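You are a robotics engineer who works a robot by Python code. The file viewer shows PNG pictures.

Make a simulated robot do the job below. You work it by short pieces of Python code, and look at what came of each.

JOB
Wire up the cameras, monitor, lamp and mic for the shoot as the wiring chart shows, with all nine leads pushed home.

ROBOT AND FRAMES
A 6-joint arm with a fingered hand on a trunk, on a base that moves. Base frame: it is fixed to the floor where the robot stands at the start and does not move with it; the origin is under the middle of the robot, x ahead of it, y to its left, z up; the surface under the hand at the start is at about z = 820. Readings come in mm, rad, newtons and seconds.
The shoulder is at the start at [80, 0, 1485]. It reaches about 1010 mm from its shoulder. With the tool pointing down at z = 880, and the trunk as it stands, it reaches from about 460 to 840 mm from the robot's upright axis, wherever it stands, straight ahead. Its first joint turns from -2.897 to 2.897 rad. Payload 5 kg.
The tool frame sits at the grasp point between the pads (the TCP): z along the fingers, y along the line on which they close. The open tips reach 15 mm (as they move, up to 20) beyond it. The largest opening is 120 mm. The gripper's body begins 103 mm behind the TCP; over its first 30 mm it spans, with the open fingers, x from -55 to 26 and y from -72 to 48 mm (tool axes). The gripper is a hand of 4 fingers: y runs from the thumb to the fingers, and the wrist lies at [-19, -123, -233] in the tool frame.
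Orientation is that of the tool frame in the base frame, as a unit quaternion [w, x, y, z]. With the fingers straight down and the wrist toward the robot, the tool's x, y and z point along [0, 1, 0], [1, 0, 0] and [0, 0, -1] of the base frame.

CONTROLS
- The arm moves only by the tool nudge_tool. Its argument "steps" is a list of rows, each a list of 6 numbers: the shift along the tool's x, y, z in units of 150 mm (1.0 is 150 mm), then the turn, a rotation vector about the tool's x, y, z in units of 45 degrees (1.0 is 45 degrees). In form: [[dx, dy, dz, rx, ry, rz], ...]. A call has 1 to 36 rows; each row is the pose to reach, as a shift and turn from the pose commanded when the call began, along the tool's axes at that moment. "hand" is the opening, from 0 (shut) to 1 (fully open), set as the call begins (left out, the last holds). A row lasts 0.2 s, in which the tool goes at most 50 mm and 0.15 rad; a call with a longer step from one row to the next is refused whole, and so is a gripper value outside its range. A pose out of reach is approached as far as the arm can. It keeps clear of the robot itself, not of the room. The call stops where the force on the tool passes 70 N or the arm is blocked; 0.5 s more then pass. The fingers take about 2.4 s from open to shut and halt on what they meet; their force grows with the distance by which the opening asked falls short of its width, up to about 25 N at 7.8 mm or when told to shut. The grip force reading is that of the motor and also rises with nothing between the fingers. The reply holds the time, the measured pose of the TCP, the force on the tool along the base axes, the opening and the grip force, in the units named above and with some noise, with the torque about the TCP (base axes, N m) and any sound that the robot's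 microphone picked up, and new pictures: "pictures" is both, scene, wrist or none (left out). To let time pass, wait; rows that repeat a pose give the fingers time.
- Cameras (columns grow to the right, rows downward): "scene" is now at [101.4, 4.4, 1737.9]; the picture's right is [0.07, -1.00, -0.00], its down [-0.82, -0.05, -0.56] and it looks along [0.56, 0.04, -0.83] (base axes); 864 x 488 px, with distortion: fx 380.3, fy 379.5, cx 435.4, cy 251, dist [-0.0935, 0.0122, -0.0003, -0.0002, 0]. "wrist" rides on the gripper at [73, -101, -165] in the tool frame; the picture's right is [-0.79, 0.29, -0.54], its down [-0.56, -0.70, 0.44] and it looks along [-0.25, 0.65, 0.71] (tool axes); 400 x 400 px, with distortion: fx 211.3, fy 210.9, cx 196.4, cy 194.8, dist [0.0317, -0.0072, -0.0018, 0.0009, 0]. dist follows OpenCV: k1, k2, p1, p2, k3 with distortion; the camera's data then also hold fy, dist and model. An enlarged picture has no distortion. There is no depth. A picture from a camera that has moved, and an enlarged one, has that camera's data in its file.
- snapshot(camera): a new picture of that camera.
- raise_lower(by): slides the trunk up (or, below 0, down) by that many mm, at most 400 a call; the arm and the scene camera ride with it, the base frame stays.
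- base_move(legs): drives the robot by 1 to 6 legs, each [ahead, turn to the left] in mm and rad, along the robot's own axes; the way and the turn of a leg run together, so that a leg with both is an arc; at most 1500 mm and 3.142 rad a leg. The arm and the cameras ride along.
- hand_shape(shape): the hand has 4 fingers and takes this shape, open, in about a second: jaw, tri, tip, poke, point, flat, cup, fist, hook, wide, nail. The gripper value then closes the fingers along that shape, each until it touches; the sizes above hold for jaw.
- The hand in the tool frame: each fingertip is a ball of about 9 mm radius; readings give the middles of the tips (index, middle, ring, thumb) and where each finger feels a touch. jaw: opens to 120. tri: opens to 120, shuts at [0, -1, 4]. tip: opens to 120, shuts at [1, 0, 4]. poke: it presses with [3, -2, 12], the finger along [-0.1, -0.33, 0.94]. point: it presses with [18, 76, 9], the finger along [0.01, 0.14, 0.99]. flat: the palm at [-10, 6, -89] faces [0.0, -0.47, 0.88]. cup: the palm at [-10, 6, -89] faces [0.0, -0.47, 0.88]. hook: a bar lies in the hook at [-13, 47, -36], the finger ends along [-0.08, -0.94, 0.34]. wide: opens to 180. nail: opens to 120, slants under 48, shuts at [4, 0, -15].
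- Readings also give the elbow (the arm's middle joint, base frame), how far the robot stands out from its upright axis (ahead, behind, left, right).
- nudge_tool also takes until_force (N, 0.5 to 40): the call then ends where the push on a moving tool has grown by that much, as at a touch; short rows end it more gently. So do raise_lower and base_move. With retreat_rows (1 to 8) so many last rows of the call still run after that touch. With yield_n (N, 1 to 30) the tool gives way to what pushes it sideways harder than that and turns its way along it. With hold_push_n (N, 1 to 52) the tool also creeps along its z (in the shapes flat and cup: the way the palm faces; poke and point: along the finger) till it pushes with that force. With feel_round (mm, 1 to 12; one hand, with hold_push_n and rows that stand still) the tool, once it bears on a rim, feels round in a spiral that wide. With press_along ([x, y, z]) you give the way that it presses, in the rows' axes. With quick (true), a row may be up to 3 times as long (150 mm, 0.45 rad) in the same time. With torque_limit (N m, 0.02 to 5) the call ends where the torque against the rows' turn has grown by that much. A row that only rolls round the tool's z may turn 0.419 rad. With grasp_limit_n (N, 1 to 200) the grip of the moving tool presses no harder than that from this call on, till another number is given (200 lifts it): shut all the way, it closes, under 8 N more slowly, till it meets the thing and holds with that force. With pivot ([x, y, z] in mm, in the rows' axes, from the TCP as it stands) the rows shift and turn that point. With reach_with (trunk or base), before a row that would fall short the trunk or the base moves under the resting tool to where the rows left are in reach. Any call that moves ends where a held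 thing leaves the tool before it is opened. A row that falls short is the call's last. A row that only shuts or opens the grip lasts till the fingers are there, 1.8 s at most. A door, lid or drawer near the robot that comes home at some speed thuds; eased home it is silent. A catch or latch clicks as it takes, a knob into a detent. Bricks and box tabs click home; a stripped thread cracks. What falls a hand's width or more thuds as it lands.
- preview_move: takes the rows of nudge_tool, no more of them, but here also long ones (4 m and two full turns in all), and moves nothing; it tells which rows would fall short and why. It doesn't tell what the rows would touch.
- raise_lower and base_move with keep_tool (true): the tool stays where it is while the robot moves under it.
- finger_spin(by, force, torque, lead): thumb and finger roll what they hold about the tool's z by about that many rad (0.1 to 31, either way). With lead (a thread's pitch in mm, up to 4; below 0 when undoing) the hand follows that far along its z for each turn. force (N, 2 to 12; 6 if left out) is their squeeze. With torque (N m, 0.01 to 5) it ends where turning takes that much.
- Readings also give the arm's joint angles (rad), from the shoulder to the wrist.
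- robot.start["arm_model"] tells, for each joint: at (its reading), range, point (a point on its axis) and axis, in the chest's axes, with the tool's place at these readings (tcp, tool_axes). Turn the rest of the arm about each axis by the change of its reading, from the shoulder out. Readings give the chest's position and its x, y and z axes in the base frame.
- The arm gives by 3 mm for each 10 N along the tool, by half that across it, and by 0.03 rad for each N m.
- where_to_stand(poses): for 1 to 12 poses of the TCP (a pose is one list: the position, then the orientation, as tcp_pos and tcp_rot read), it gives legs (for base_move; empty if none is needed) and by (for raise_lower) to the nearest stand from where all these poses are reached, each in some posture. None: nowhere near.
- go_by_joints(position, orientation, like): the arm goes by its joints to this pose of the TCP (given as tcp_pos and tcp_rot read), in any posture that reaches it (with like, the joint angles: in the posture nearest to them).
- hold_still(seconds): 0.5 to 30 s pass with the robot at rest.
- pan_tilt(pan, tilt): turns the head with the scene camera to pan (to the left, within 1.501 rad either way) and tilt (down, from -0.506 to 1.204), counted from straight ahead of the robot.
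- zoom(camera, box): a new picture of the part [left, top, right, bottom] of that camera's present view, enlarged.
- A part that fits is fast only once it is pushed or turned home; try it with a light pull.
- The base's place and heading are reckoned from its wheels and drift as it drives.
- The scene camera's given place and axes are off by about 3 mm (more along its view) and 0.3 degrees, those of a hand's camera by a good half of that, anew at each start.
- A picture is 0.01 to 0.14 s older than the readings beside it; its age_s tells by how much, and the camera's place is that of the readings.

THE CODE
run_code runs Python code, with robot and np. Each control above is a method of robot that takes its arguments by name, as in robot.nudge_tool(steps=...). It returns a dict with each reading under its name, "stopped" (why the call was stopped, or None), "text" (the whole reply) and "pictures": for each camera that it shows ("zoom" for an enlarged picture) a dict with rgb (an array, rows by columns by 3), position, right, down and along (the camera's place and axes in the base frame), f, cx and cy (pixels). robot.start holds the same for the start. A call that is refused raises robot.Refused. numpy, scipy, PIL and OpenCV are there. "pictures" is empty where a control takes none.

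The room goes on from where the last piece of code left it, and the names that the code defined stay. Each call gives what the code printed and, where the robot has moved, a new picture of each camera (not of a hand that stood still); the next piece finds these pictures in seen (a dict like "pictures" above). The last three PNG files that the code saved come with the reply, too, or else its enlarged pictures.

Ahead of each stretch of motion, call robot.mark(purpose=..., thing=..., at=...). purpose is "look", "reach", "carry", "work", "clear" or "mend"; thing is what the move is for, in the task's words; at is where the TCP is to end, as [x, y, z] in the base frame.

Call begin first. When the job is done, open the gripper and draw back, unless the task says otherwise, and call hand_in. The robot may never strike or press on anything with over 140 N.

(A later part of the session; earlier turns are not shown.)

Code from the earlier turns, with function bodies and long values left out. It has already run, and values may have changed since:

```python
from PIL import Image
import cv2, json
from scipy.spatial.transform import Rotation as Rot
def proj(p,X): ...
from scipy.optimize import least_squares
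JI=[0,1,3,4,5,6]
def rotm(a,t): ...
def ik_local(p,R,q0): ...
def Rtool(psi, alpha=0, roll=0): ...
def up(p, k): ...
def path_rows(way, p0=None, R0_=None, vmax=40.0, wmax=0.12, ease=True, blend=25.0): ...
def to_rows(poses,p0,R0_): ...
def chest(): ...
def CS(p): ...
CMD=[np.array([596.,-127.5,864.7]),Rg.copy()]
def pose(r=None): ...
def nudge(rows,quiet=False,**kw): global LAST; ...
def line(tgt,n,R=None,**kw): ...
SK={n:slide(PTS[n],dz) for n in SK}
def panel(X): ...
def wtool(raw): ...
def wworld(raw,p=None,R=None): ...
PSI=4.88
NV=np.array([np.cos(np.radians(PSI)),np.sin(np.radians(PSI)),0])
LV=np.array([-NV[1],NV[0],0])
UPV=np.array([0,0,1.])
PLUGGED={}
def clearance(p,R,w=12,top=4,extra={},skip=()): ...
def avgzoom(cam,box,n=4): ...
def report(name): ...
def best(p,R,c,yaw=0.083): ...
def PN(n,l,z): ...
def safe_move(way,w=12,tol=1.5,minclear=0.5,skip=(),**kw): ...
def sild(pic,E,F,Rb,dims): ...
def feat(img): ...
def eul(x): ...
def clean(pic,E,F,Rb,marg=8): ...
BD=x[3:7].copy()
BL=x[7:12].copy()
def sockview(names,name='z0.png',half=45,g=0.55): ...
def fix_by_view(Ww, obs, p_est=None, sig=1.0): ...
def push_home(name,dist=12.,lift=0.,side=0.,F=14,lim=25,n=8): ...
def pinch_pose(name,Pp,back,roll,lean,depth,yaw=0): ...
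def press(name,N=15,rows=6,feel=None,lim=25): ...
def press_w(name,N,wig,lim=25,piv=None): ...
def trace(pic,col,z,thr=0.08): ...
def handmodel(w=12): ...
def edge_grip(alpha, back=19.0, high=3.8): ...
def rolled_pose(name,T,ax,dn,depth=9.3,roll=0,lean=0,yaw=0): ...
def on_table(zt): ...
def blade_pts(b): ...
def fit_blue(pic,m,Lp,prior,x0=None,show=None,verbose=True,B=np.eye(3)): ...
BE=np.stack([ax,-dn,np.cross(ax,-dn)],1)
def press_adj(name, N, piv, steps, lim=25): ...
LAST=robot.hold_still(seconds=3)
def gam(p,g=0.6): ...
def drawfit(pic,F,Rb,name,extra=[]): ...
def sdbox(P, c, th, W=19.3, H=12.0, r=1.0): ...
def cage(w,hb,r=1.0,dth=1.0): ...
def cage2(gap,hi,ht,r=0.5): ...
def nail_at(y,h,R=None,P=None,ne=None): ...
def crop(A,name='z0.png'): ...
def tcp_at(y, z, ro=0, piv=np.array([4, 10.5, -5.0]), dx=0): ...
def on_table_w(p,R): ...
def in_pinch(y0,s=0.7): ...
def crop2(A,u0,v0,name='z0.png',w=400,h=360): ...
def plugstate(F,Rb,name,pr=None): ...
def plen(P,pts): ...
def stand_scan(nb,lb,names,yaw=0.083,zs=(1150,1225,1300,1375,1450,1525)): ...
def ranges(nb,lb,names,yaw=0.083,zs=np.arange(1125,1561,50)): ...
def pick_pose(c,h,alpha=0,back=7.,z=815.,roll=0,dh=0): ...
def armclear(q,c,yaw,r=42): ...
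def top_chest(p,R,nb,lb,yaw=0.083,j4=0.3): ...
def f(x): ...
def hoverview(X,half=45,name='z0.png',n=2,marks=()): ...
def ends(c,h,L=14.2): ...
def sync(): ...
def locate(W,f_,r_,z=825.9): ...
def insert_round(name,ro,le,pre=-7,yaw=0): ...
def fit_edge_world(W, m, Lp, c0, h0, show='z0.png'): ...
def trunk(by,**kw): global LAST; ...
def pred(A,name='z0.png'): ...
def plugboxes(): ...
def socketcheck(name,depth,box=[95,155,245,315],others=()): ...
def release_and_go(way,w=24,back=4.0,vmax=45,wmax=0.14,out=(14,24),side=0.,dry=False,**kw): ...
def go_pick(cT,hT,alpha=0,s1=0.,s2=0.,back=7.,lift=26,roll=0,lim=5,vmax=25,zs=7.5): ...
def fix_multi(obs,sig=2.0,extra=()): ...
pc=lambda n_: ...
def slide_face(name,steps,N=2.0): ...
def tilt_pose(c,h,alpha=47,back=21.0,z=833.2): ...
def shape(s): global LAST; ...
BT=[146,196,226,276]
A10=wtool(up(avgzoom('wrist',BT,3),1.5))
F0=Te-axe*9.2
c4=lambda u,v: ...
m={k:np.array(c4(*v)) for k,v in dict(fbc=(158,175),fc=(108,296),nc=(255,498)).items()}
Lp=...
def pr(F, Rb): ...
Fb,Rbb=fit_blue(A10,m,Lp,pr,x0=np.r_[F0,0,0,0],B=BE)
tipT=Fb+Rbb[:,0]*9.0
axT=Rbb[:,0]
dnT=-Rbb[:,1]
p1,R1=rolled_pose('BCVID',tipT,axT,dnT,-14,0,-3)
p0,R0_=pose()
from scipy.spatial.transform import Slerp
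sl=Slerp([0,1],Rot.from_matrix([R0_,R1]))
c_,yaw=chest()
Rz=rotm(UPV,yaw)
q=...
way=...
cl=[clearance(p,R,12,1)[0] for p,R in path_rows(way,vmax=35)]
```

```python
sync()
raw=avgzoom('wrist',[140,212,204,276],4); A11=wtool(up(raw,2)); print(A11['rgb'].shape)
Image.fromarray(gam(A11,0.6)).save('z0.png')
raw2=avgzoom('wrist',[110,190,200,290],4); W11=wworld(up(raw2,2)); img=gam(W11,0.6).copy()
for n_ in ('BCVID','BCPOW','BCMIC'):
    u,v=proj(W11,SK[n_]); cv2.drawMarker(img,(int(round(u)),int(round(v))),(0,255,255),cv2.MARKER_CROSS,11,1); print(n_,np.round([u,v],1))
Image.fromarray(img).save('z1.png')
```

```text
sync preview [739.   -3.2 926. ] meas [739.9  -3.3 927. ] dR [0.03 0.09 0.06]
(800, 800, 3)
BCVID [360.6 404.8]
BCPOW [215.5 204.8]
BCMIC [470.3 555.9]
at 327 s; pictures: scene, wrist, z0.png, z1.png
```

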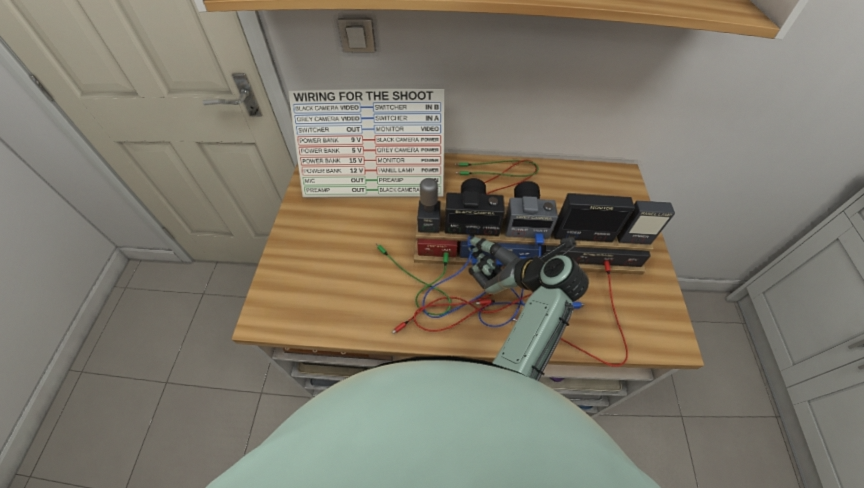

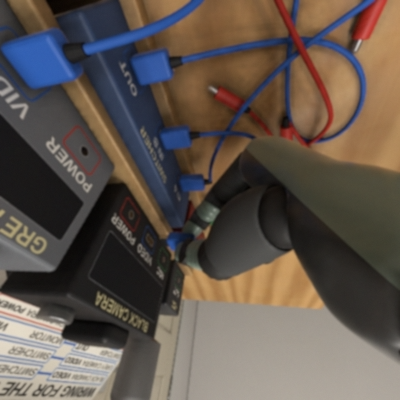

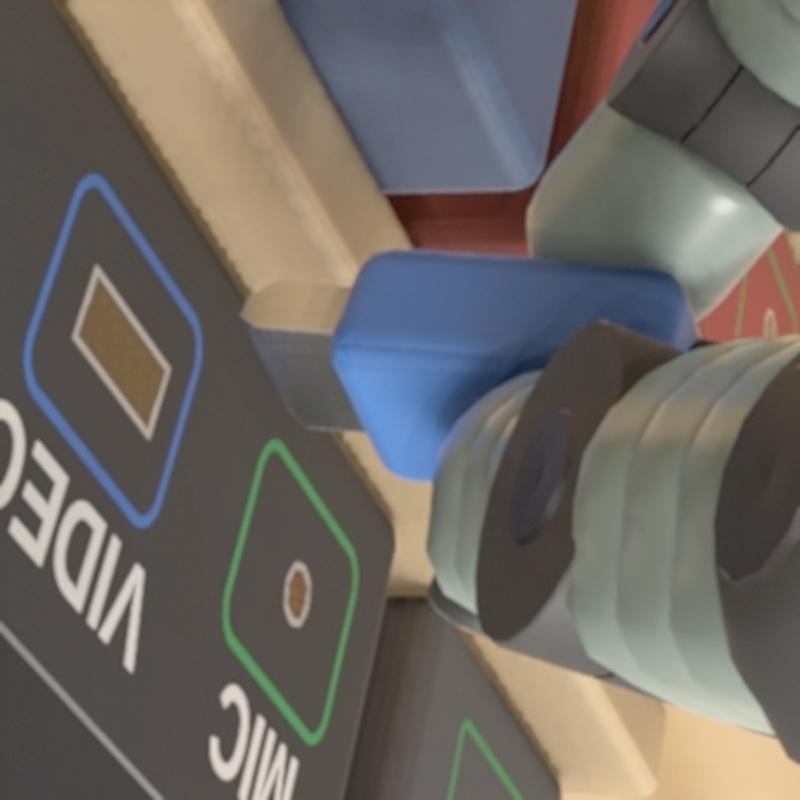

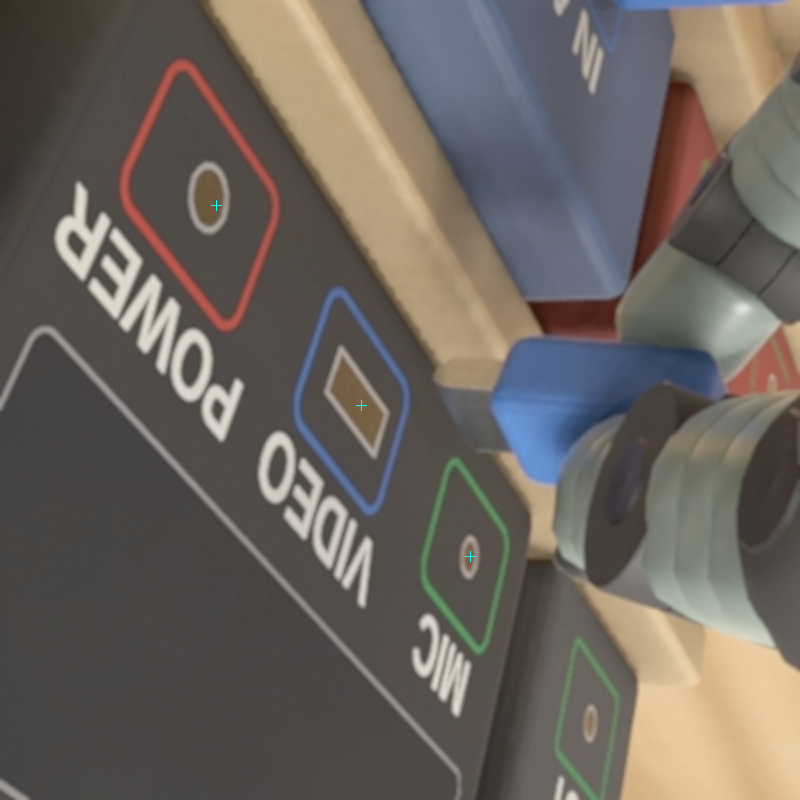

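```python
m={k:np.array(v,float) for k,v in dict(fbc=(275,283),fc=(258,327),nc=(310,428)).items()}
Lp=[(385,251),(520,255),(660,271),(682,290),(696,333),(362,275),(336,340),(335,365),(370,435),(392,470),(420,479)]
tp=np.array(LAST['fingertips']); print(tp[0],tp[3],LAST['touch'])
def pr(F,Rb):
    mid=np.array([2.2,-0.1,5.4]); return [((mid-F)@Rb[:,2])/0.6]
Fb,Rbb=fit_blue(A11,m,Lp,pr,x0=np.r_[Fb,0,0,0],B=BE)
drawfit(A11,Fb,Rbb,'z0.png',extra=[(tp[0],8.8),(tp[3],10.5)])
print('pinch in plug',(Rbb.T@(np.array([2.2,-0.1,5.4])-Fb)).round(1))
tipT=Fb+Rbb[:,0]*9.0; axT=Rbb[:,0]; dnT=-Rbb[:,1]
plugstate(Fb,Rbb,'BCVID',pose())
d=fix_multi([(W11,'BCVID',(356.5,402),0.3),(W11,'BCPOW',(208.5,197),0.4),(W11,'BCMIC',(469.5,556.5),0.4)])
raw3=avgzoom('wrist',[50,115,120,185],2); W12=wworld(up(raw3,2)); img=gam(W12,0.6).copy()
for n_ in ('GCPOW',):
    u,v=proj(W12,SK[n_]); cv2.drawMarker(img,(int(round(u)),int(round(v))),(0,255,255),cv2.MARKER_CROSS,11,1); print(n_,np.round([u,v],1))
Image.fromarray(img).save('z1.png')
print({k:panel(v).round(1) for k,v in SK.items()})
```

```text
[ 4.1 12.7  6.1] [ -0.8 -13.5   5. ] [[3.3, 6.1, 5.9], None, None, [1.1, -6.2, 5.0]]
F [12.8 -0.7 25.1] ypr [-0.6 -3.2  2.3] rms 0.95 sd [0.5 0.4 0.7]
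pinch in plug [-21.8   5.4  -0.8]
tip rel socket [-12.6   1.4  -1.1] plug yaw(left) 0.9 nose up -5.8 roll 5.7
shift [ 0.56  2.06 -0.81] res [ 0.2  0.   0.3  0.7 -0.6 -0.7  0.2  1.1 -0.4]
GCPOW [417.  442.7]
{'MICOUT': array([ 25.4, 123.4, 923.6]), 'BCMIC': array([ 25.4,  59.1, 923.7]), 'BCVID': array([ 25.4,  14.9, 923.7]), 'BCPOW': array([ 25.4, -29.2, 923.7]), 'PREIN': array([ -0. , 124.4, 856.6]), 'PREOUT': array([  0. ,  76.2, 856.6]), 'SWA': array([  0. ,   0. , 856.7]), 'SWB': array([  0. , -60.2, 856.6]), 'GCPOW': array([ 25.4, -98.7, 923.6]), 'GCVID': array([  25.4, -148.7,  923.6]), 'MONVID': array([  25.4, -231. ,  923.6]), 'MONPOW': array([  25.5, -301.2,  923.7]), 'LAMP': array([  25.5, -398.7,  923.7]), 'SWOUT': array([   0.1, -120.4,  856.6]), 'V5': array([   0.1, -209.7,  856.6]), 'V9': array([   0.1, -274. ,  856.6]), 'V12': array([   0.1, -338.8,  856.9]), 'V15': array([   0.2, -402.3,  856.7])}
at 327 s; pictures: z0.png, z1.png
```

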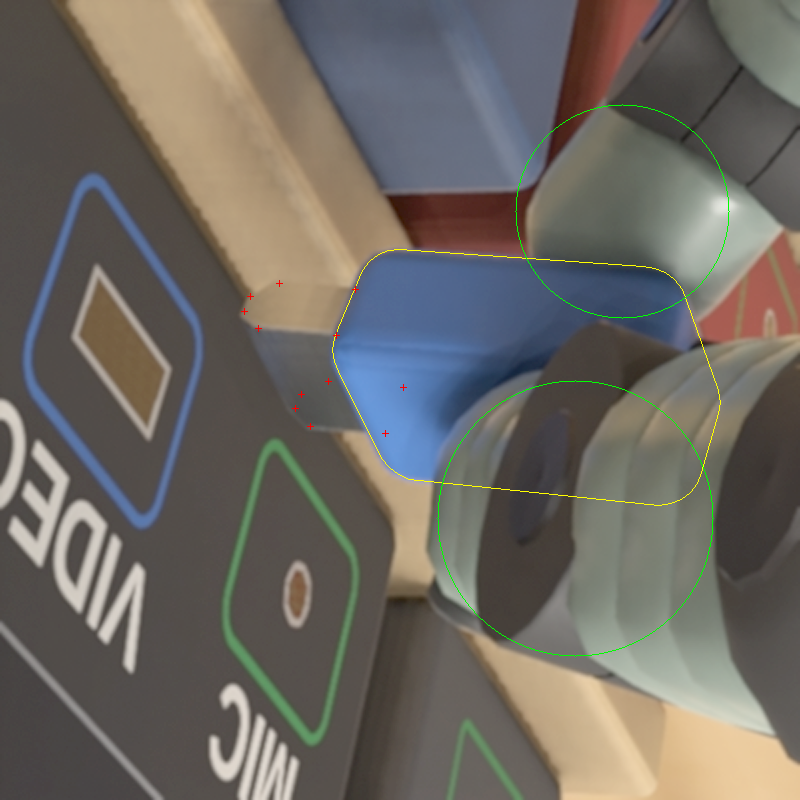

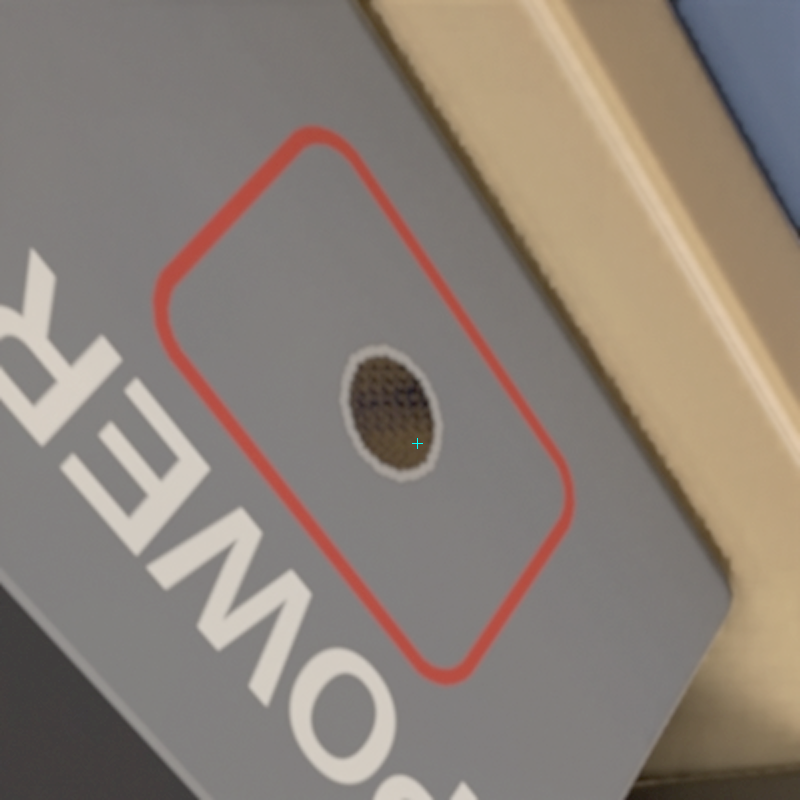

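```python
d=fix_multi([(W11,'BCVID',(356.5,402),0.3),(W11,'BCPOW',(208.5,197),0.4),(W11,'BCMIC',(469.5,556.5),0.4),(W12,'GCPOW',(392,413),0.5)])
p1,R1=rolled_pose('BCVID',tipT,axT,dnT,-3.5,0,-3.5); p1=p1-d+NV*(d@NV)*0
print(clearance(p1+NV*12.5,R1,12,3))
robot.mark(purpose='work',thing='push the blue plug into black camera VIDEO',at=[float(v) for v in p1+NV*12.5])
r=line(p1,2,R=R1,quiet=True); report('BCVID')
r=line(p1+NV*8,5,until_force=4,quiet=True); CMD[1]=R1; print(r['stopped']); report('BCVID')
raw=avgzoom('wrist',[140,212,204,276],3); A11=wtool(up(raw,2)); tp=np.array(LAST['fingertips']); print(tp[0],tp[3],LAST['finger_force'])
drawfit(A11,Fb,Rbb,'z0.png')
```

```text
shift [ 0.94  2.75 -1.19] res [ 0.1 -0.   0.1  0.4 -0.5 -0.5  0.2  0.3  0.4  1.4 -0.6]
[(5.8, 'index', 'low'), (6.7, 'index', 'shelf'), (14.9, 'thumb', 'BC')]
   tip rel socket: meas [-5.5 -2.3  0.8] cmd [-4.4 -2.7  1.2] F panel [-0.4  0.1 -0.2]
stopped in row 5: the force on the tool changed by as much as was asked; the commanded pose now lies on the row's line, as far along as the tool got
   tip rel socket: meas [ 0.8 -3.2  1. ] cmd [ 0.8 -3.1  1. ] F panel [ 0.  -0.6 -0.3]
[ 1.8 10.9  5.7] [ -1.  -12.7   4.2] 16.3
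at 329 s; pictures: scene, wrist, z0.png
```

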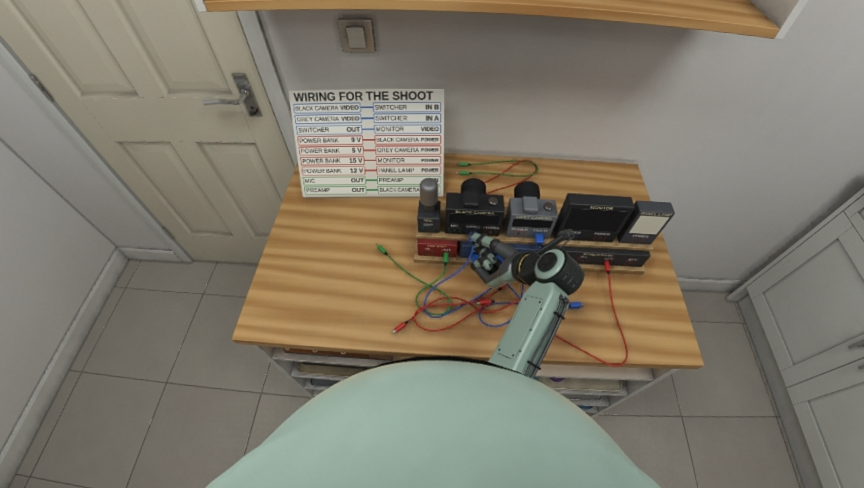

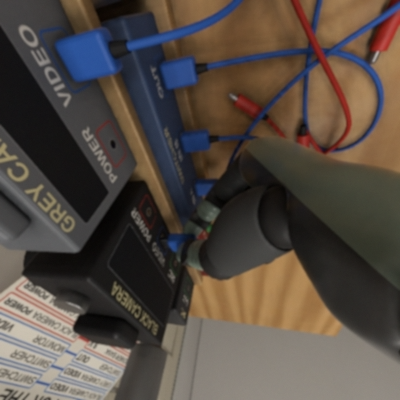

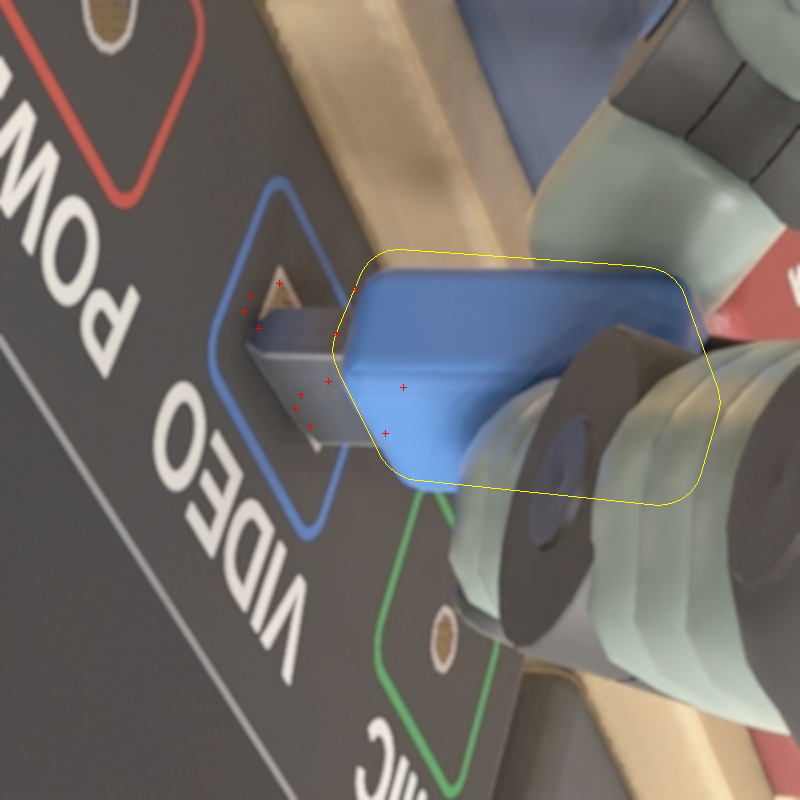

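```python
m={k:np.array(v,float) for k,v in dict(fbc=(272,310),fc=(263,353),nc=(322,443)).items()}
Lp=[(392,269),(520,270),(670,275),(692,298),(705,336),(368,295),(346,355),(345,385),(380,450),(405,485),(430,492)]
print(LAST['touch'])
def pr(F,Rb):
    mid=np.array([0.8,-0.2,5.]); return [((mid-F)@Rb[:,2])/0.6]
Fb,Rbb=fit_blue(A11,m,Lp,pr,x0=np.r_[Fb,0,0,0],B=BE)
print('pinch in plug',(Rbb.T@(np.array([0.8,-0.2,5.])-Fb)).round(1))
tipT=Fb+Rbb[:,0]*9.0; axT=Rbb[:,0]; dnT=-Rbb[:,1]
plugstate(Fb,Rbb,'BCVID',pose())
W13=wworld(up(raw,2))
raw3=avgzoom('wrist',[90,120,180,230],2); W12=wworld(up(raw3,2)); img=gam(W12,0.6).copy()
for n_ in ('GCPOW','BCPOW'):
    u,v=proj(W12,SK[n_]); cv2.drawMarker(img,(int(round(u)),int(round(v))),(0,255,255),cv2.MARKER_CROSS,11,1); print(n_,np.round([u,v],1))
Image.fromarray(img).save('z1.png')
drawfit(A11,Fb,Rbb,'z0.png',extra=[(tp[0],8.8),(tp[3],10.5)])
print(proj(W13,SK['BCVID']),proj(W13,SK['BCMIC']))
```

```text
[[0.6, 6.5, 6.2], None, None, [-0.1, -6.4, 4.3]]
F [11.7 -1.9 24.9] ypr [-0.4 -6.6 -1.8] rms 1.5 sd [0.6 0.4 0.6]
pinch in plug [-22.1   5.4  -0.6]
tip rel socket [ 0.  -2.4  2.8] plug yaw(left) -0.1 nose up -0.1 roll -4.0
GCPOW [252.1 194.8]
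BCPOW [500.6 675.2]
[297.24  365.576] [440.128 641.223]
at 329 s; pictures: z1.png, z0.png
```

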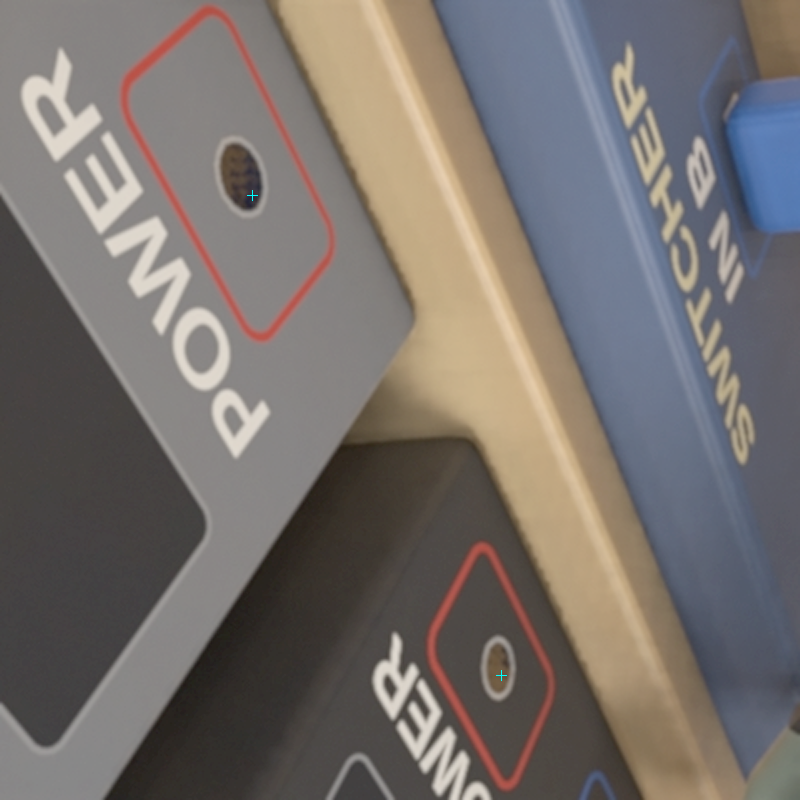

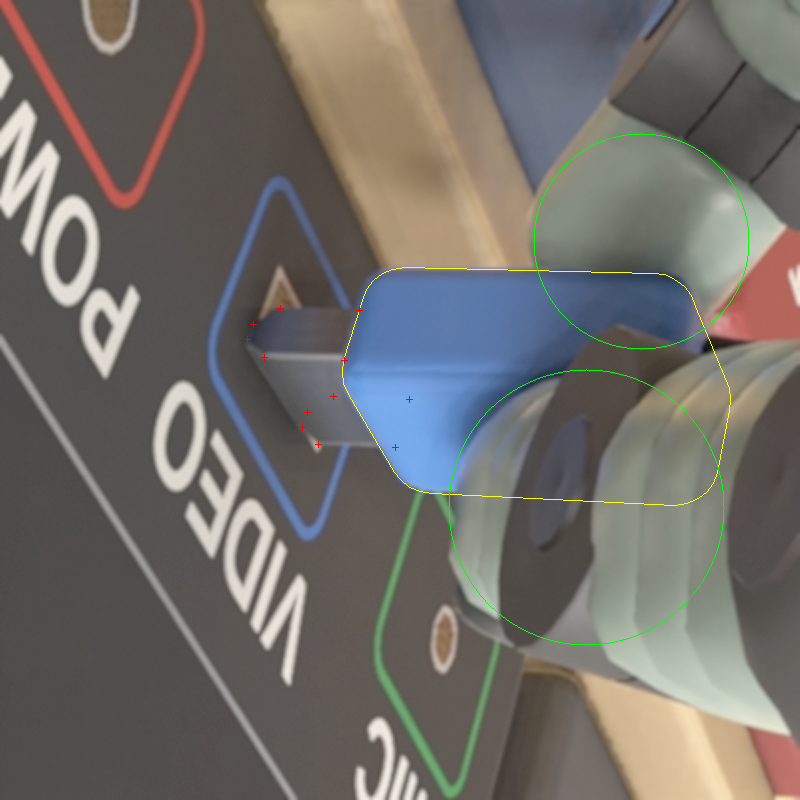

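```python
d=fix_multi([(W13,'BCVID',(298.5,357.5),0.3),(W12,'BCPOW',(498,667.5),0.4),(W13,'BCMIC',(444,639),0.4),(W12,'GCPOW',(241,177),0.5)])
p,R=pose(); plugstate(Fb,Rbb,'BCVID',(p+d,R))
# draw the wanted blade at entry
q=dict(W13); q['position']=W13['position']+d
img=gam(W13,0.6).copy()
for dep in (0,):
  for k,v in blade_pts(BL).items():
    X=SK['BCVID']+NV*(dep-9)+Rtool(PSI,0)@np.array(v); u,w=proj(q,X); cv2.drawMarker(img,(int(round(u)),int(round(w))),(0,255,0),cv2.MARKER_CROSS,7,1)
for k,v in blade_pts(BL).items():
    u,w=proj(A11,Fb+Rbb@np.array(v)); cv2.drawMarker(img,(int(round(u)),int(round(w))),(255,0,0),cv2.MARKER_CROSS,7,1)
Image.fromarray(cv2.resize(img[220:520,180:480],None,fx=3,fy=3,interpolation=cv2.INTER_CUBIC)).save('z0.png')
```

```text
shift [ 1.14  2.45 -1.01] res [-0.4  0.3  0.3  0.1 -0.6 -0.3  1.  -0.1  0.5  1.3 -0.5]
tip rel socket [1.2 0.  1.8] plug yaw(left) -0.1 nose up -0.1 roll -4.0
at 329 s; pictures: z0.png
```

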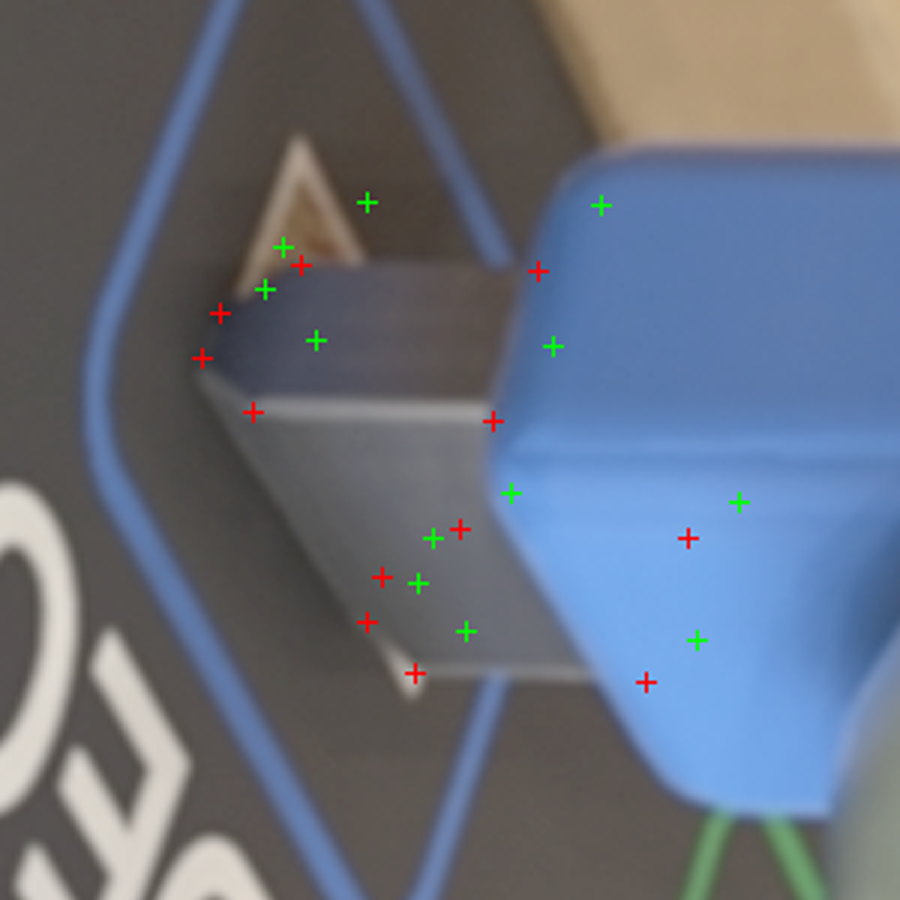

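```python
s=robot.snapshot(camera='scene')['pictures']['scene']; u,v=proj(CS(s),SK['BCVID']); print(u,v)
Z=CS(avgzoom('scene',[u-32,v-18,u+32,v+18],6)); print(Z['rgb'].shape)
img=gam(Z,0.6).copy()
for n_ in ('BCVID','BCPOW','BCMIC'): print(n_,proj(Z,SK[n_]).round(1))
Image.fromarray(cv2.resize(img,None,fx=1.5,fy=1.5,interpolation=cv2.INTER_CUBIC)).save('z0.png')
```

```text
472.51231378995305 231.06496124839063
(486, 864, 3)
BCVID [430.7 243. ]
BCPOW [666.7 255.2]
BCMIC [195. 231.]
at 329 s; pictures: z0.png
```

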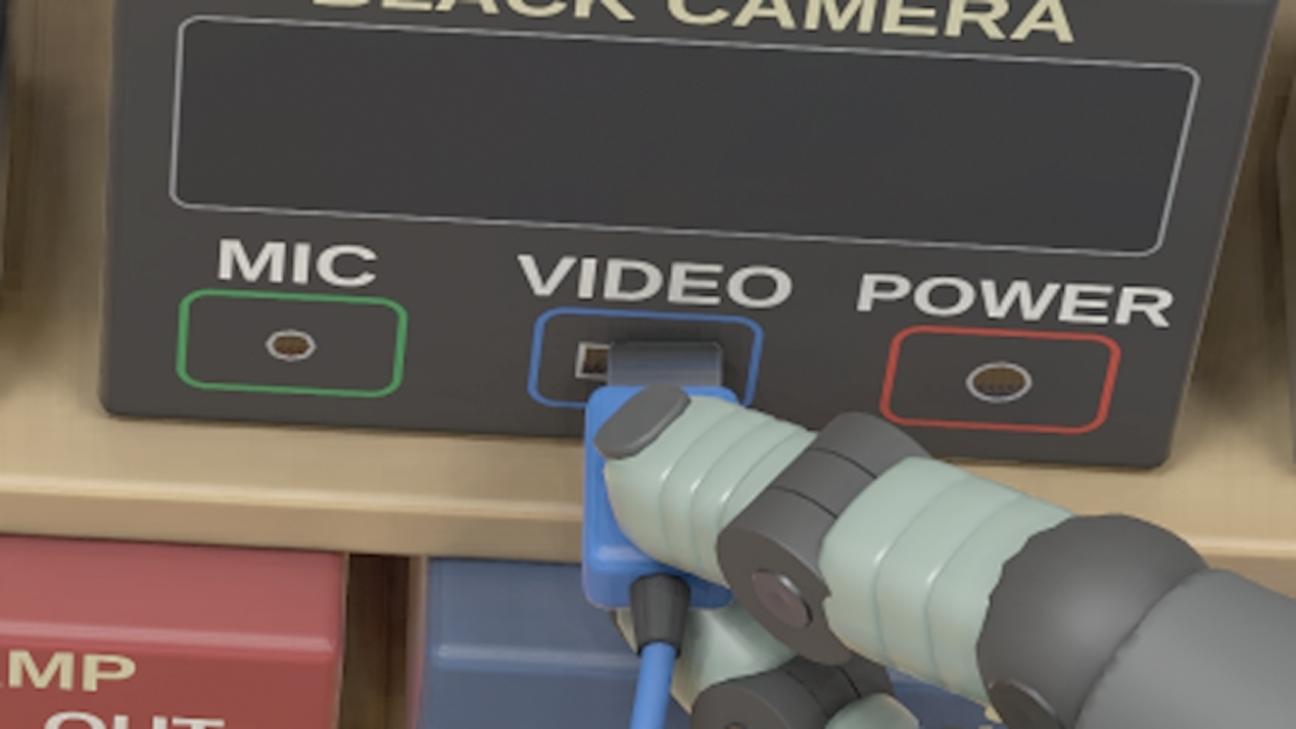

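```python
p0,R0_=pose(); c0=p0+R0_@tipT
R1=rotm(NV,np.radians(4))@rotm(-LV,np.radians(-3))@R0_
c1=c0+LV*2.4-UPV*3.4
poses=[(c0-NV*1.5+LV*1.2-UPV*1.7-Slerp([0,1],Rot.from_matrix([R0_,R1]))(0.5).as_matrix()@tipT,Slerp([0,1],Rot.from_matrix([R0_,R1]))(0.5).as_matrix()),(c1-NV*1.5-R1@tipT,R1)]
r=nudge(to_rows(poses,p0,R0_),quiet=True); report('BCVID')
r=line(c1+NV*5-R1@tipT,5,until_force=4,quiet=True); CMD[1]=R1; print(r['stopped']); report('BCVID')
def sceneview(name,hw=32,n=3,fn='z0.png',X=None):
    X=SK[name] if X is None else X
    s=robot.snapshot(camera='scene')['pictures']['scene']; u,v=proj(CS(s),X)
    Z=CS(avgzoom('scene',[u-hw,v-hw*9/16,u+hw,v+hw*9/16],n))
    Image.fromarray(cv2.resize(gam(Z,0.6),None,fx=1.5,fy=1.5,interpolation=cv2.INTER_CUBIC)).save(fn); print('socket px',((proj(Z,X)+0.5)*1.5-0.5).round(1),'px/mm n,l,z',[((proj(Z,X+v_)-proj(Z,X))*1.5).round(2) for v_ in (NV,LV,UPV)]); return Z
sceneview('BCVID')
raw=avgzoom('wrist',[140,212,204,276],3); A11=wtool(up(raw,2)); tp=np.array(LAST['fingertips']); print(tp[0],tp[3],LAST['finger_force'])
_=drawfit(A11,Fb,Rbb,'z1.png')
```

```text
tip rel socket: meas [-0.9  0.2 -0.4] cmd [-1.5 -0.  -0.6] F panel [-0.3 -0.2  0. ]
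stopped in row 5: the force on the tool changed by as much as was asked; the commanded pose now lies on the row's line, as far along as the tool got
   tip rel socket: meas [ 2.9 -0.5 -0.3] cmd [ 2.8 -0.4 -0.2] F panel [-1.3  1.  -1.1]
socket px [646.2 364.8] px/mm n,l,z [array([ 0.06, -6.35]), array([-8.02, -0.41]), array([ 0.67, -4.87])]
[ 3.3 11.5  6.1] [ -0.6 -12.2   3.6] 19.1
at 332 s; pictures: scene, wrist, z0.png, z1.png
```

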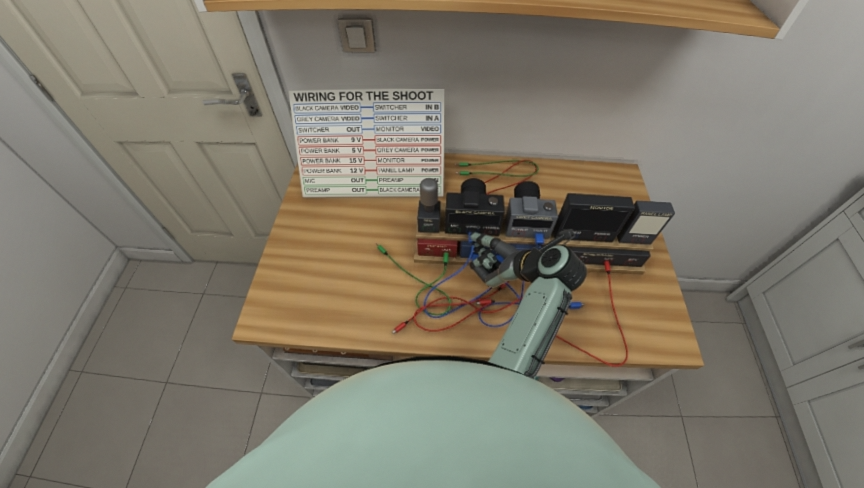

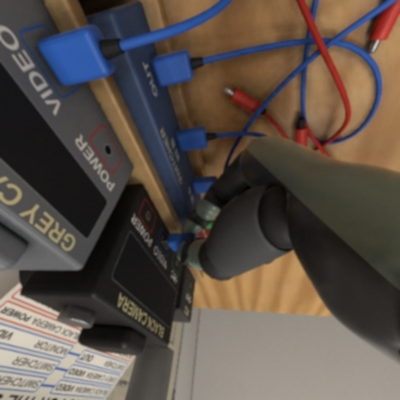

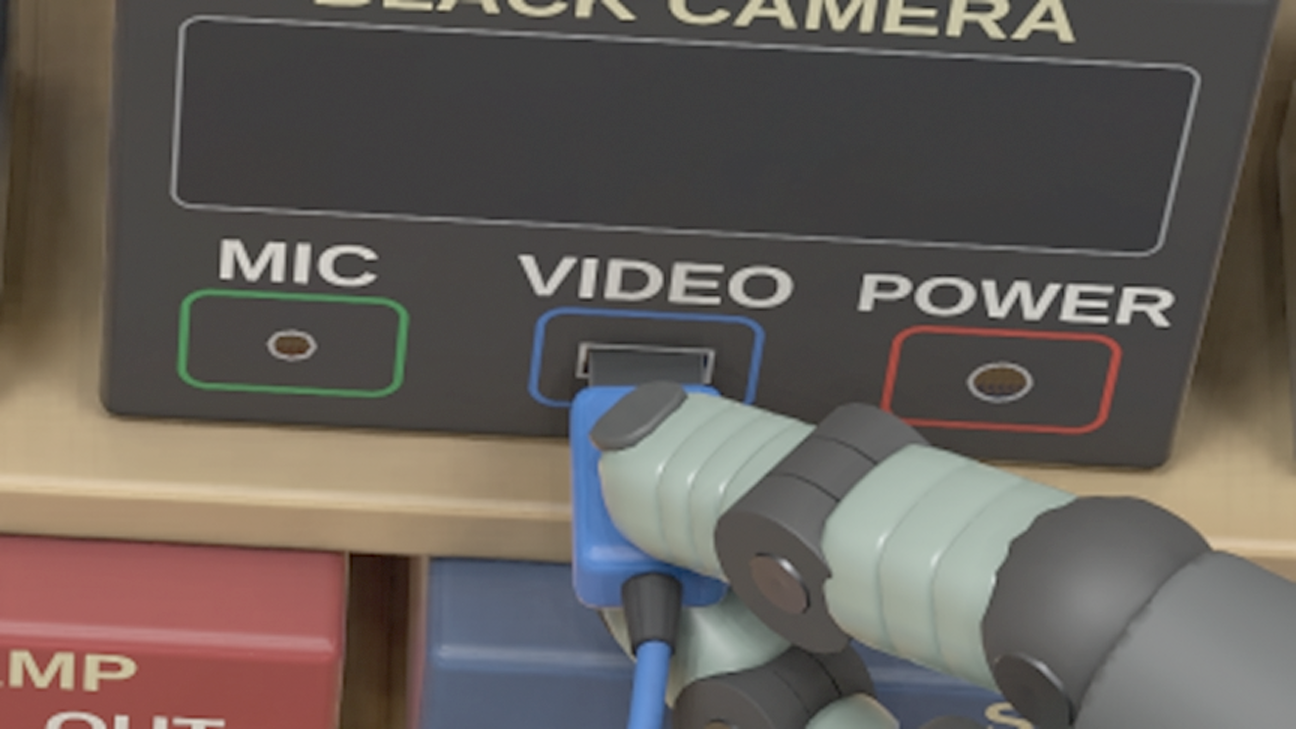

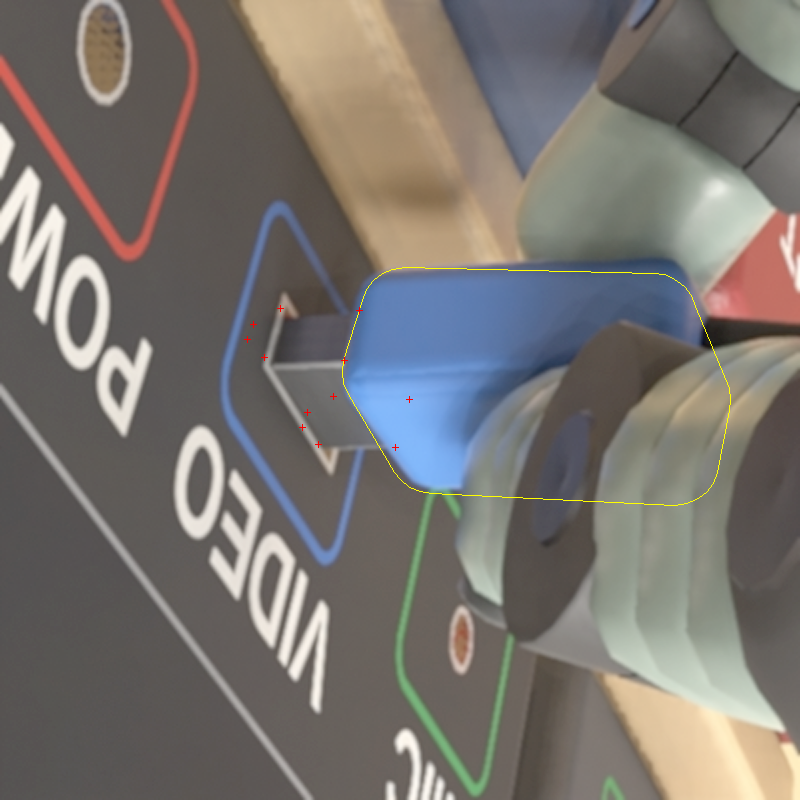

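```python
Lp=[(392,272),(520,263),(665,259),(688,278),(702,335),(368,295),(346,362),(345,388),(380,452),(405,483),(435,490)]
print(LAST['touch'])
def pr(F,Rb):
    mid=np.array([1.3,0.3,5.]); return [((mid-F)@Rb[:,2])/0.6]
def fit_blue2(pic,Lp,lines,prior,x0):
    bp=blade_pts(BL)
    def f(x):
        F=x[:3];Rb=BE@eul(x[3:]); o=[sild(pic,np.array(Lp,float),F,Rb,BD)/1.5]
        for (a,b),pts in lines:
            A,B=proj(pic,F+Rb@bp[a]),proj(pic,F+Rb@bp[b]); t=(B-A)/np.linalg.norm(B-A); nn=np.array([-t[1],t[0]])
            o.append((np.array(pts,float)-A)@nn/1.5)
        o.append(np.atleast_1d(prior(F,Rb))); return np.concatenate(o)
    s=least_squares(f,x0); x=s.x
    print('F',x[:3].round(1),'ypr',np.degrees(x[3:]).round(1),'rms',np.sqrt(np.mean(s.fun**2)).round(2),'sd',np.degrees(np.sqrt(np.diag(np.linalg.inv(s.jac.T@s.jac)))[3:]).round(1))
    return x[:3],BE@eul(x[3:])
Fb,Rbb=fit_blue2(A11,Lp,[(('fbc','fbr'),[(292,318),(355,314)]),(('fc','fr'),[(277,365),(340,363)]),(('nc','nr'),[(325,449),(378,447)])],pr,np.r_[Fb,0,0,0])
tipT=Fb+Rbb[:,0]*9.0; axT=Rbb[:,0]; dnT=-Rbb[:,1]
plugstate(Fb,Rbb,'BCVID'); print('pinch in plug',(Rbb.T@(np.array([1.3,0.3,5.])-Fb)).round(1))
_=drawfit(A11,Fb,Rbb,'z1.png')
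p,R=pose(); print('pinch axis in panel',[ (R@((tp[0]-tp[3])/np.linalg.norm(tp[0]-tp[3])))@v for v in (NV,LV,UPV)])
```

```text
[[2.8, 5.9, 6.8], None, None, [-0.2, -4.7, 3.9]]
F [11.5 -1.5 26.4] ypr [  1.5 -11.6  -2.7] rms 2.02 sd [0.8 0.6 0.5]
tip rel socket [ 3.7  0.4 -0.1] plug yaw(left) -2.1 nose up 1.7 roll -1.6
pinch in plug [-22.3   7.9  -2.4]
pinch axis in panel [np.float64(0.017707585922082516), np.float64(-0.018721502884385406), np.float64(-0.9996679182261287)]
at 332 s; pictures: z1.png
```

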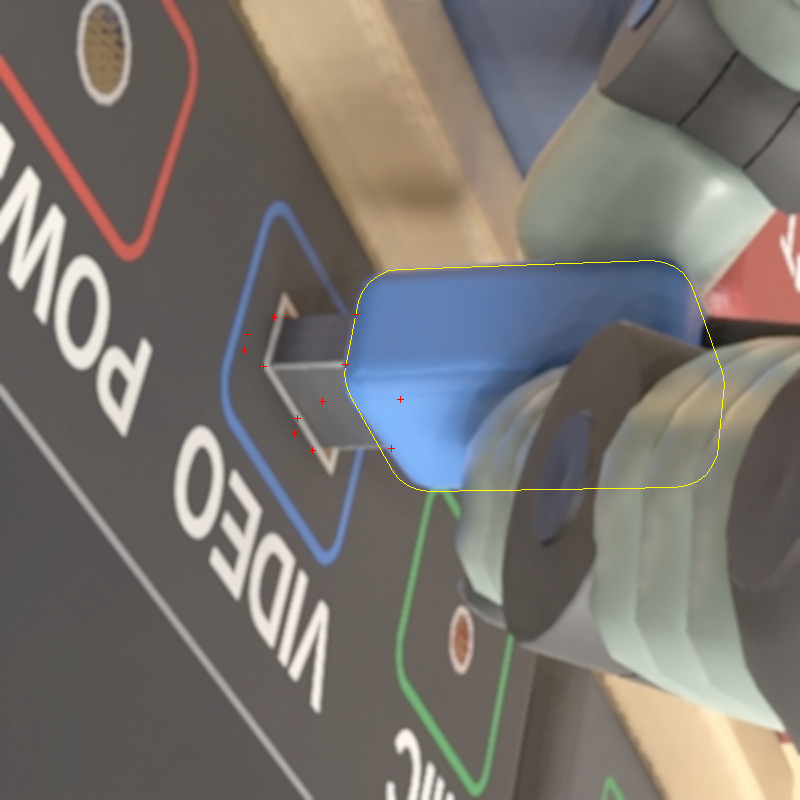

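```python
Pp=np.array([1.3,0.,5.])
r=press_adj('BCVID',21,Pp,[(0,0,0,0,0),(0.4,0.3,-0.7,0,0),(0.8,0.6,-1.4,0,0),(1.3,1.0,-2.2,0,0),(1.8,1.4,-3,0,0),(2.2,1.8,-4,0,0)])
sceneview('BCVID')
raw=avgzoom('wrist',[140,212,204,276],3); A11=wtool(up(raw,2)); tp=np.array(LAST['fingertips'])
_=drawfit(A11,Fb,Rbb,'z1.png')
```

```text
['touch: [[1.2, 6.6, 5.2], -, -, [-0.8, -3.9, 4.7]]', 'heard: snap'] T [-0.01, 0.0, 0.01] w 0.2 ff 25.0 [1.6, 12.2, 5.9] [-3.2, -10.8, 3.9]
   tip rel socket: meas [11.2  1.6 -3.4] cmd [11.2  1.9 -3.3] F panel [-10.9  -4.5   0.2]
socket px [646.7 367.3] px/mm n,l,z [array([ 0.06, -6.34]), array([-8.01, -0.41]), array([ 0.66, -4.88])]
at 333 s; pictures: scene, wrist, z0.png, z1.png
```

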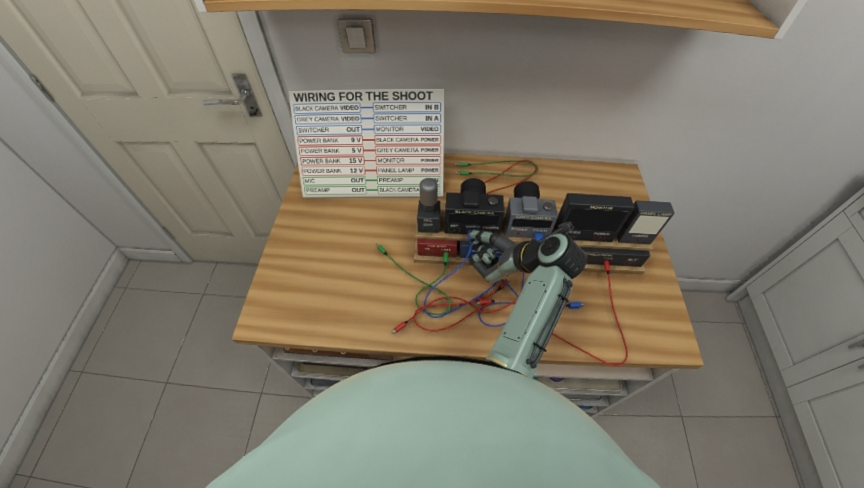

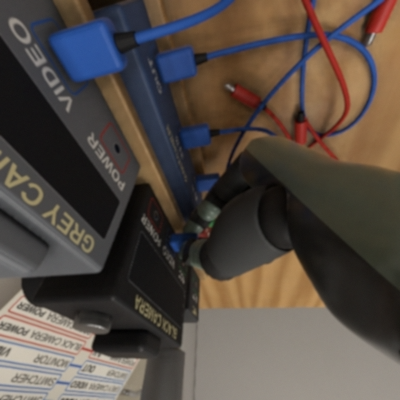

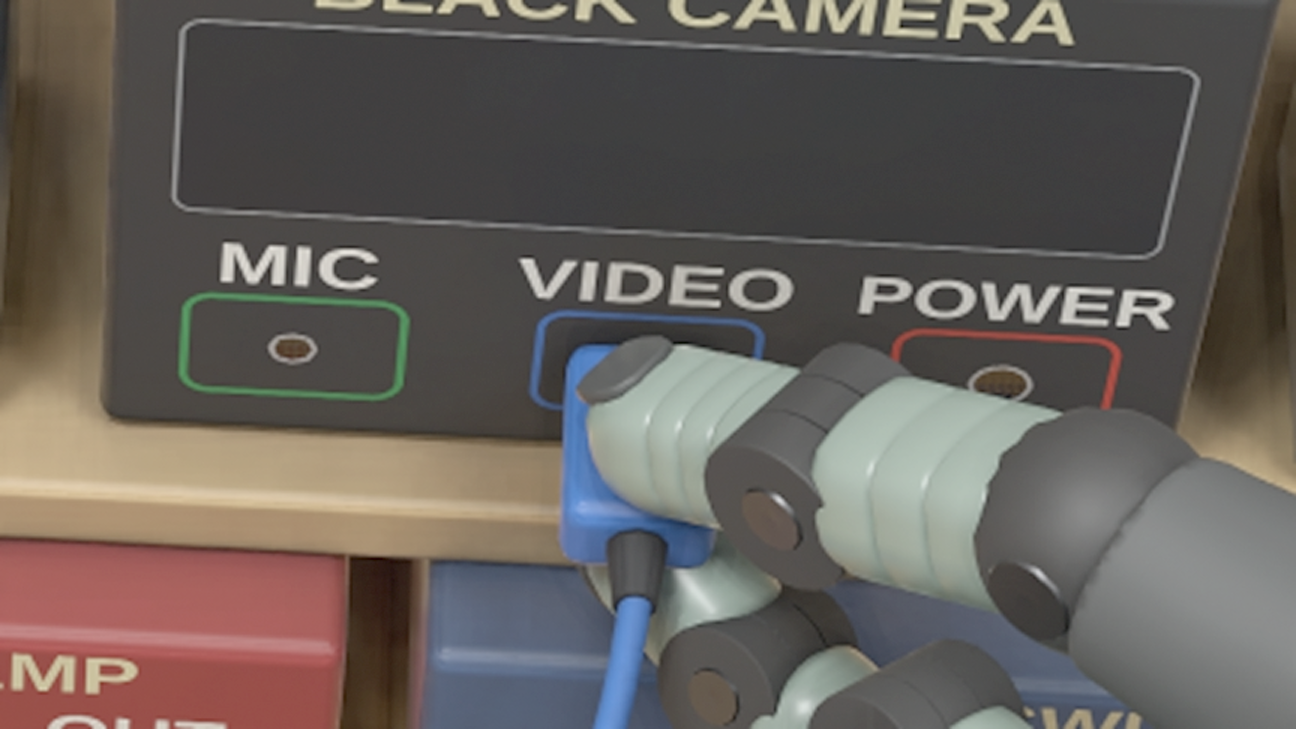

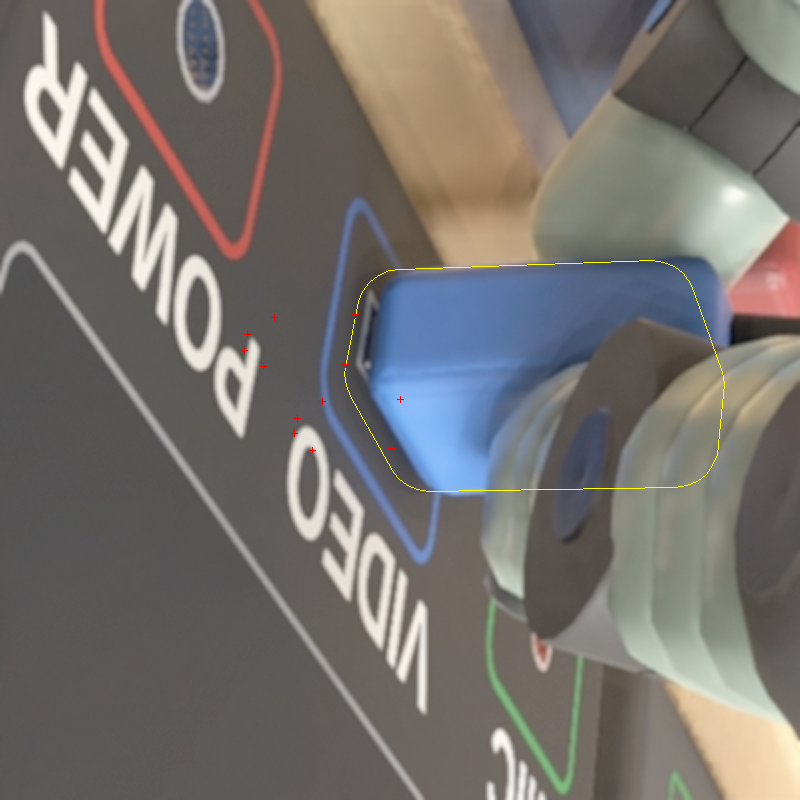

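```python
PLUGGED['BCVID']='blue'
Z1=CS(avgzoom('scene',[360,230,424,266],3)); Image.fromarray(gam(Z1,0.8)).save('z0.png')
Z2=CS(avgzoom('scene',[370,305,434,341],3)); Image.fromarray(gam(Z2,0.8)).save('z1.png')
Z3=CS(avgzoom('scene',[360,225,600,360],3)); Image.fromarray(cv2.resize(gam(Z3,0.8),None,fx=1.8,fy=1.8,interpolation=cv2.INTER_CUBIC)).save('z2.png')
```

```text
at 333 s; pictures: z0.png, z1.png, z2.png
```

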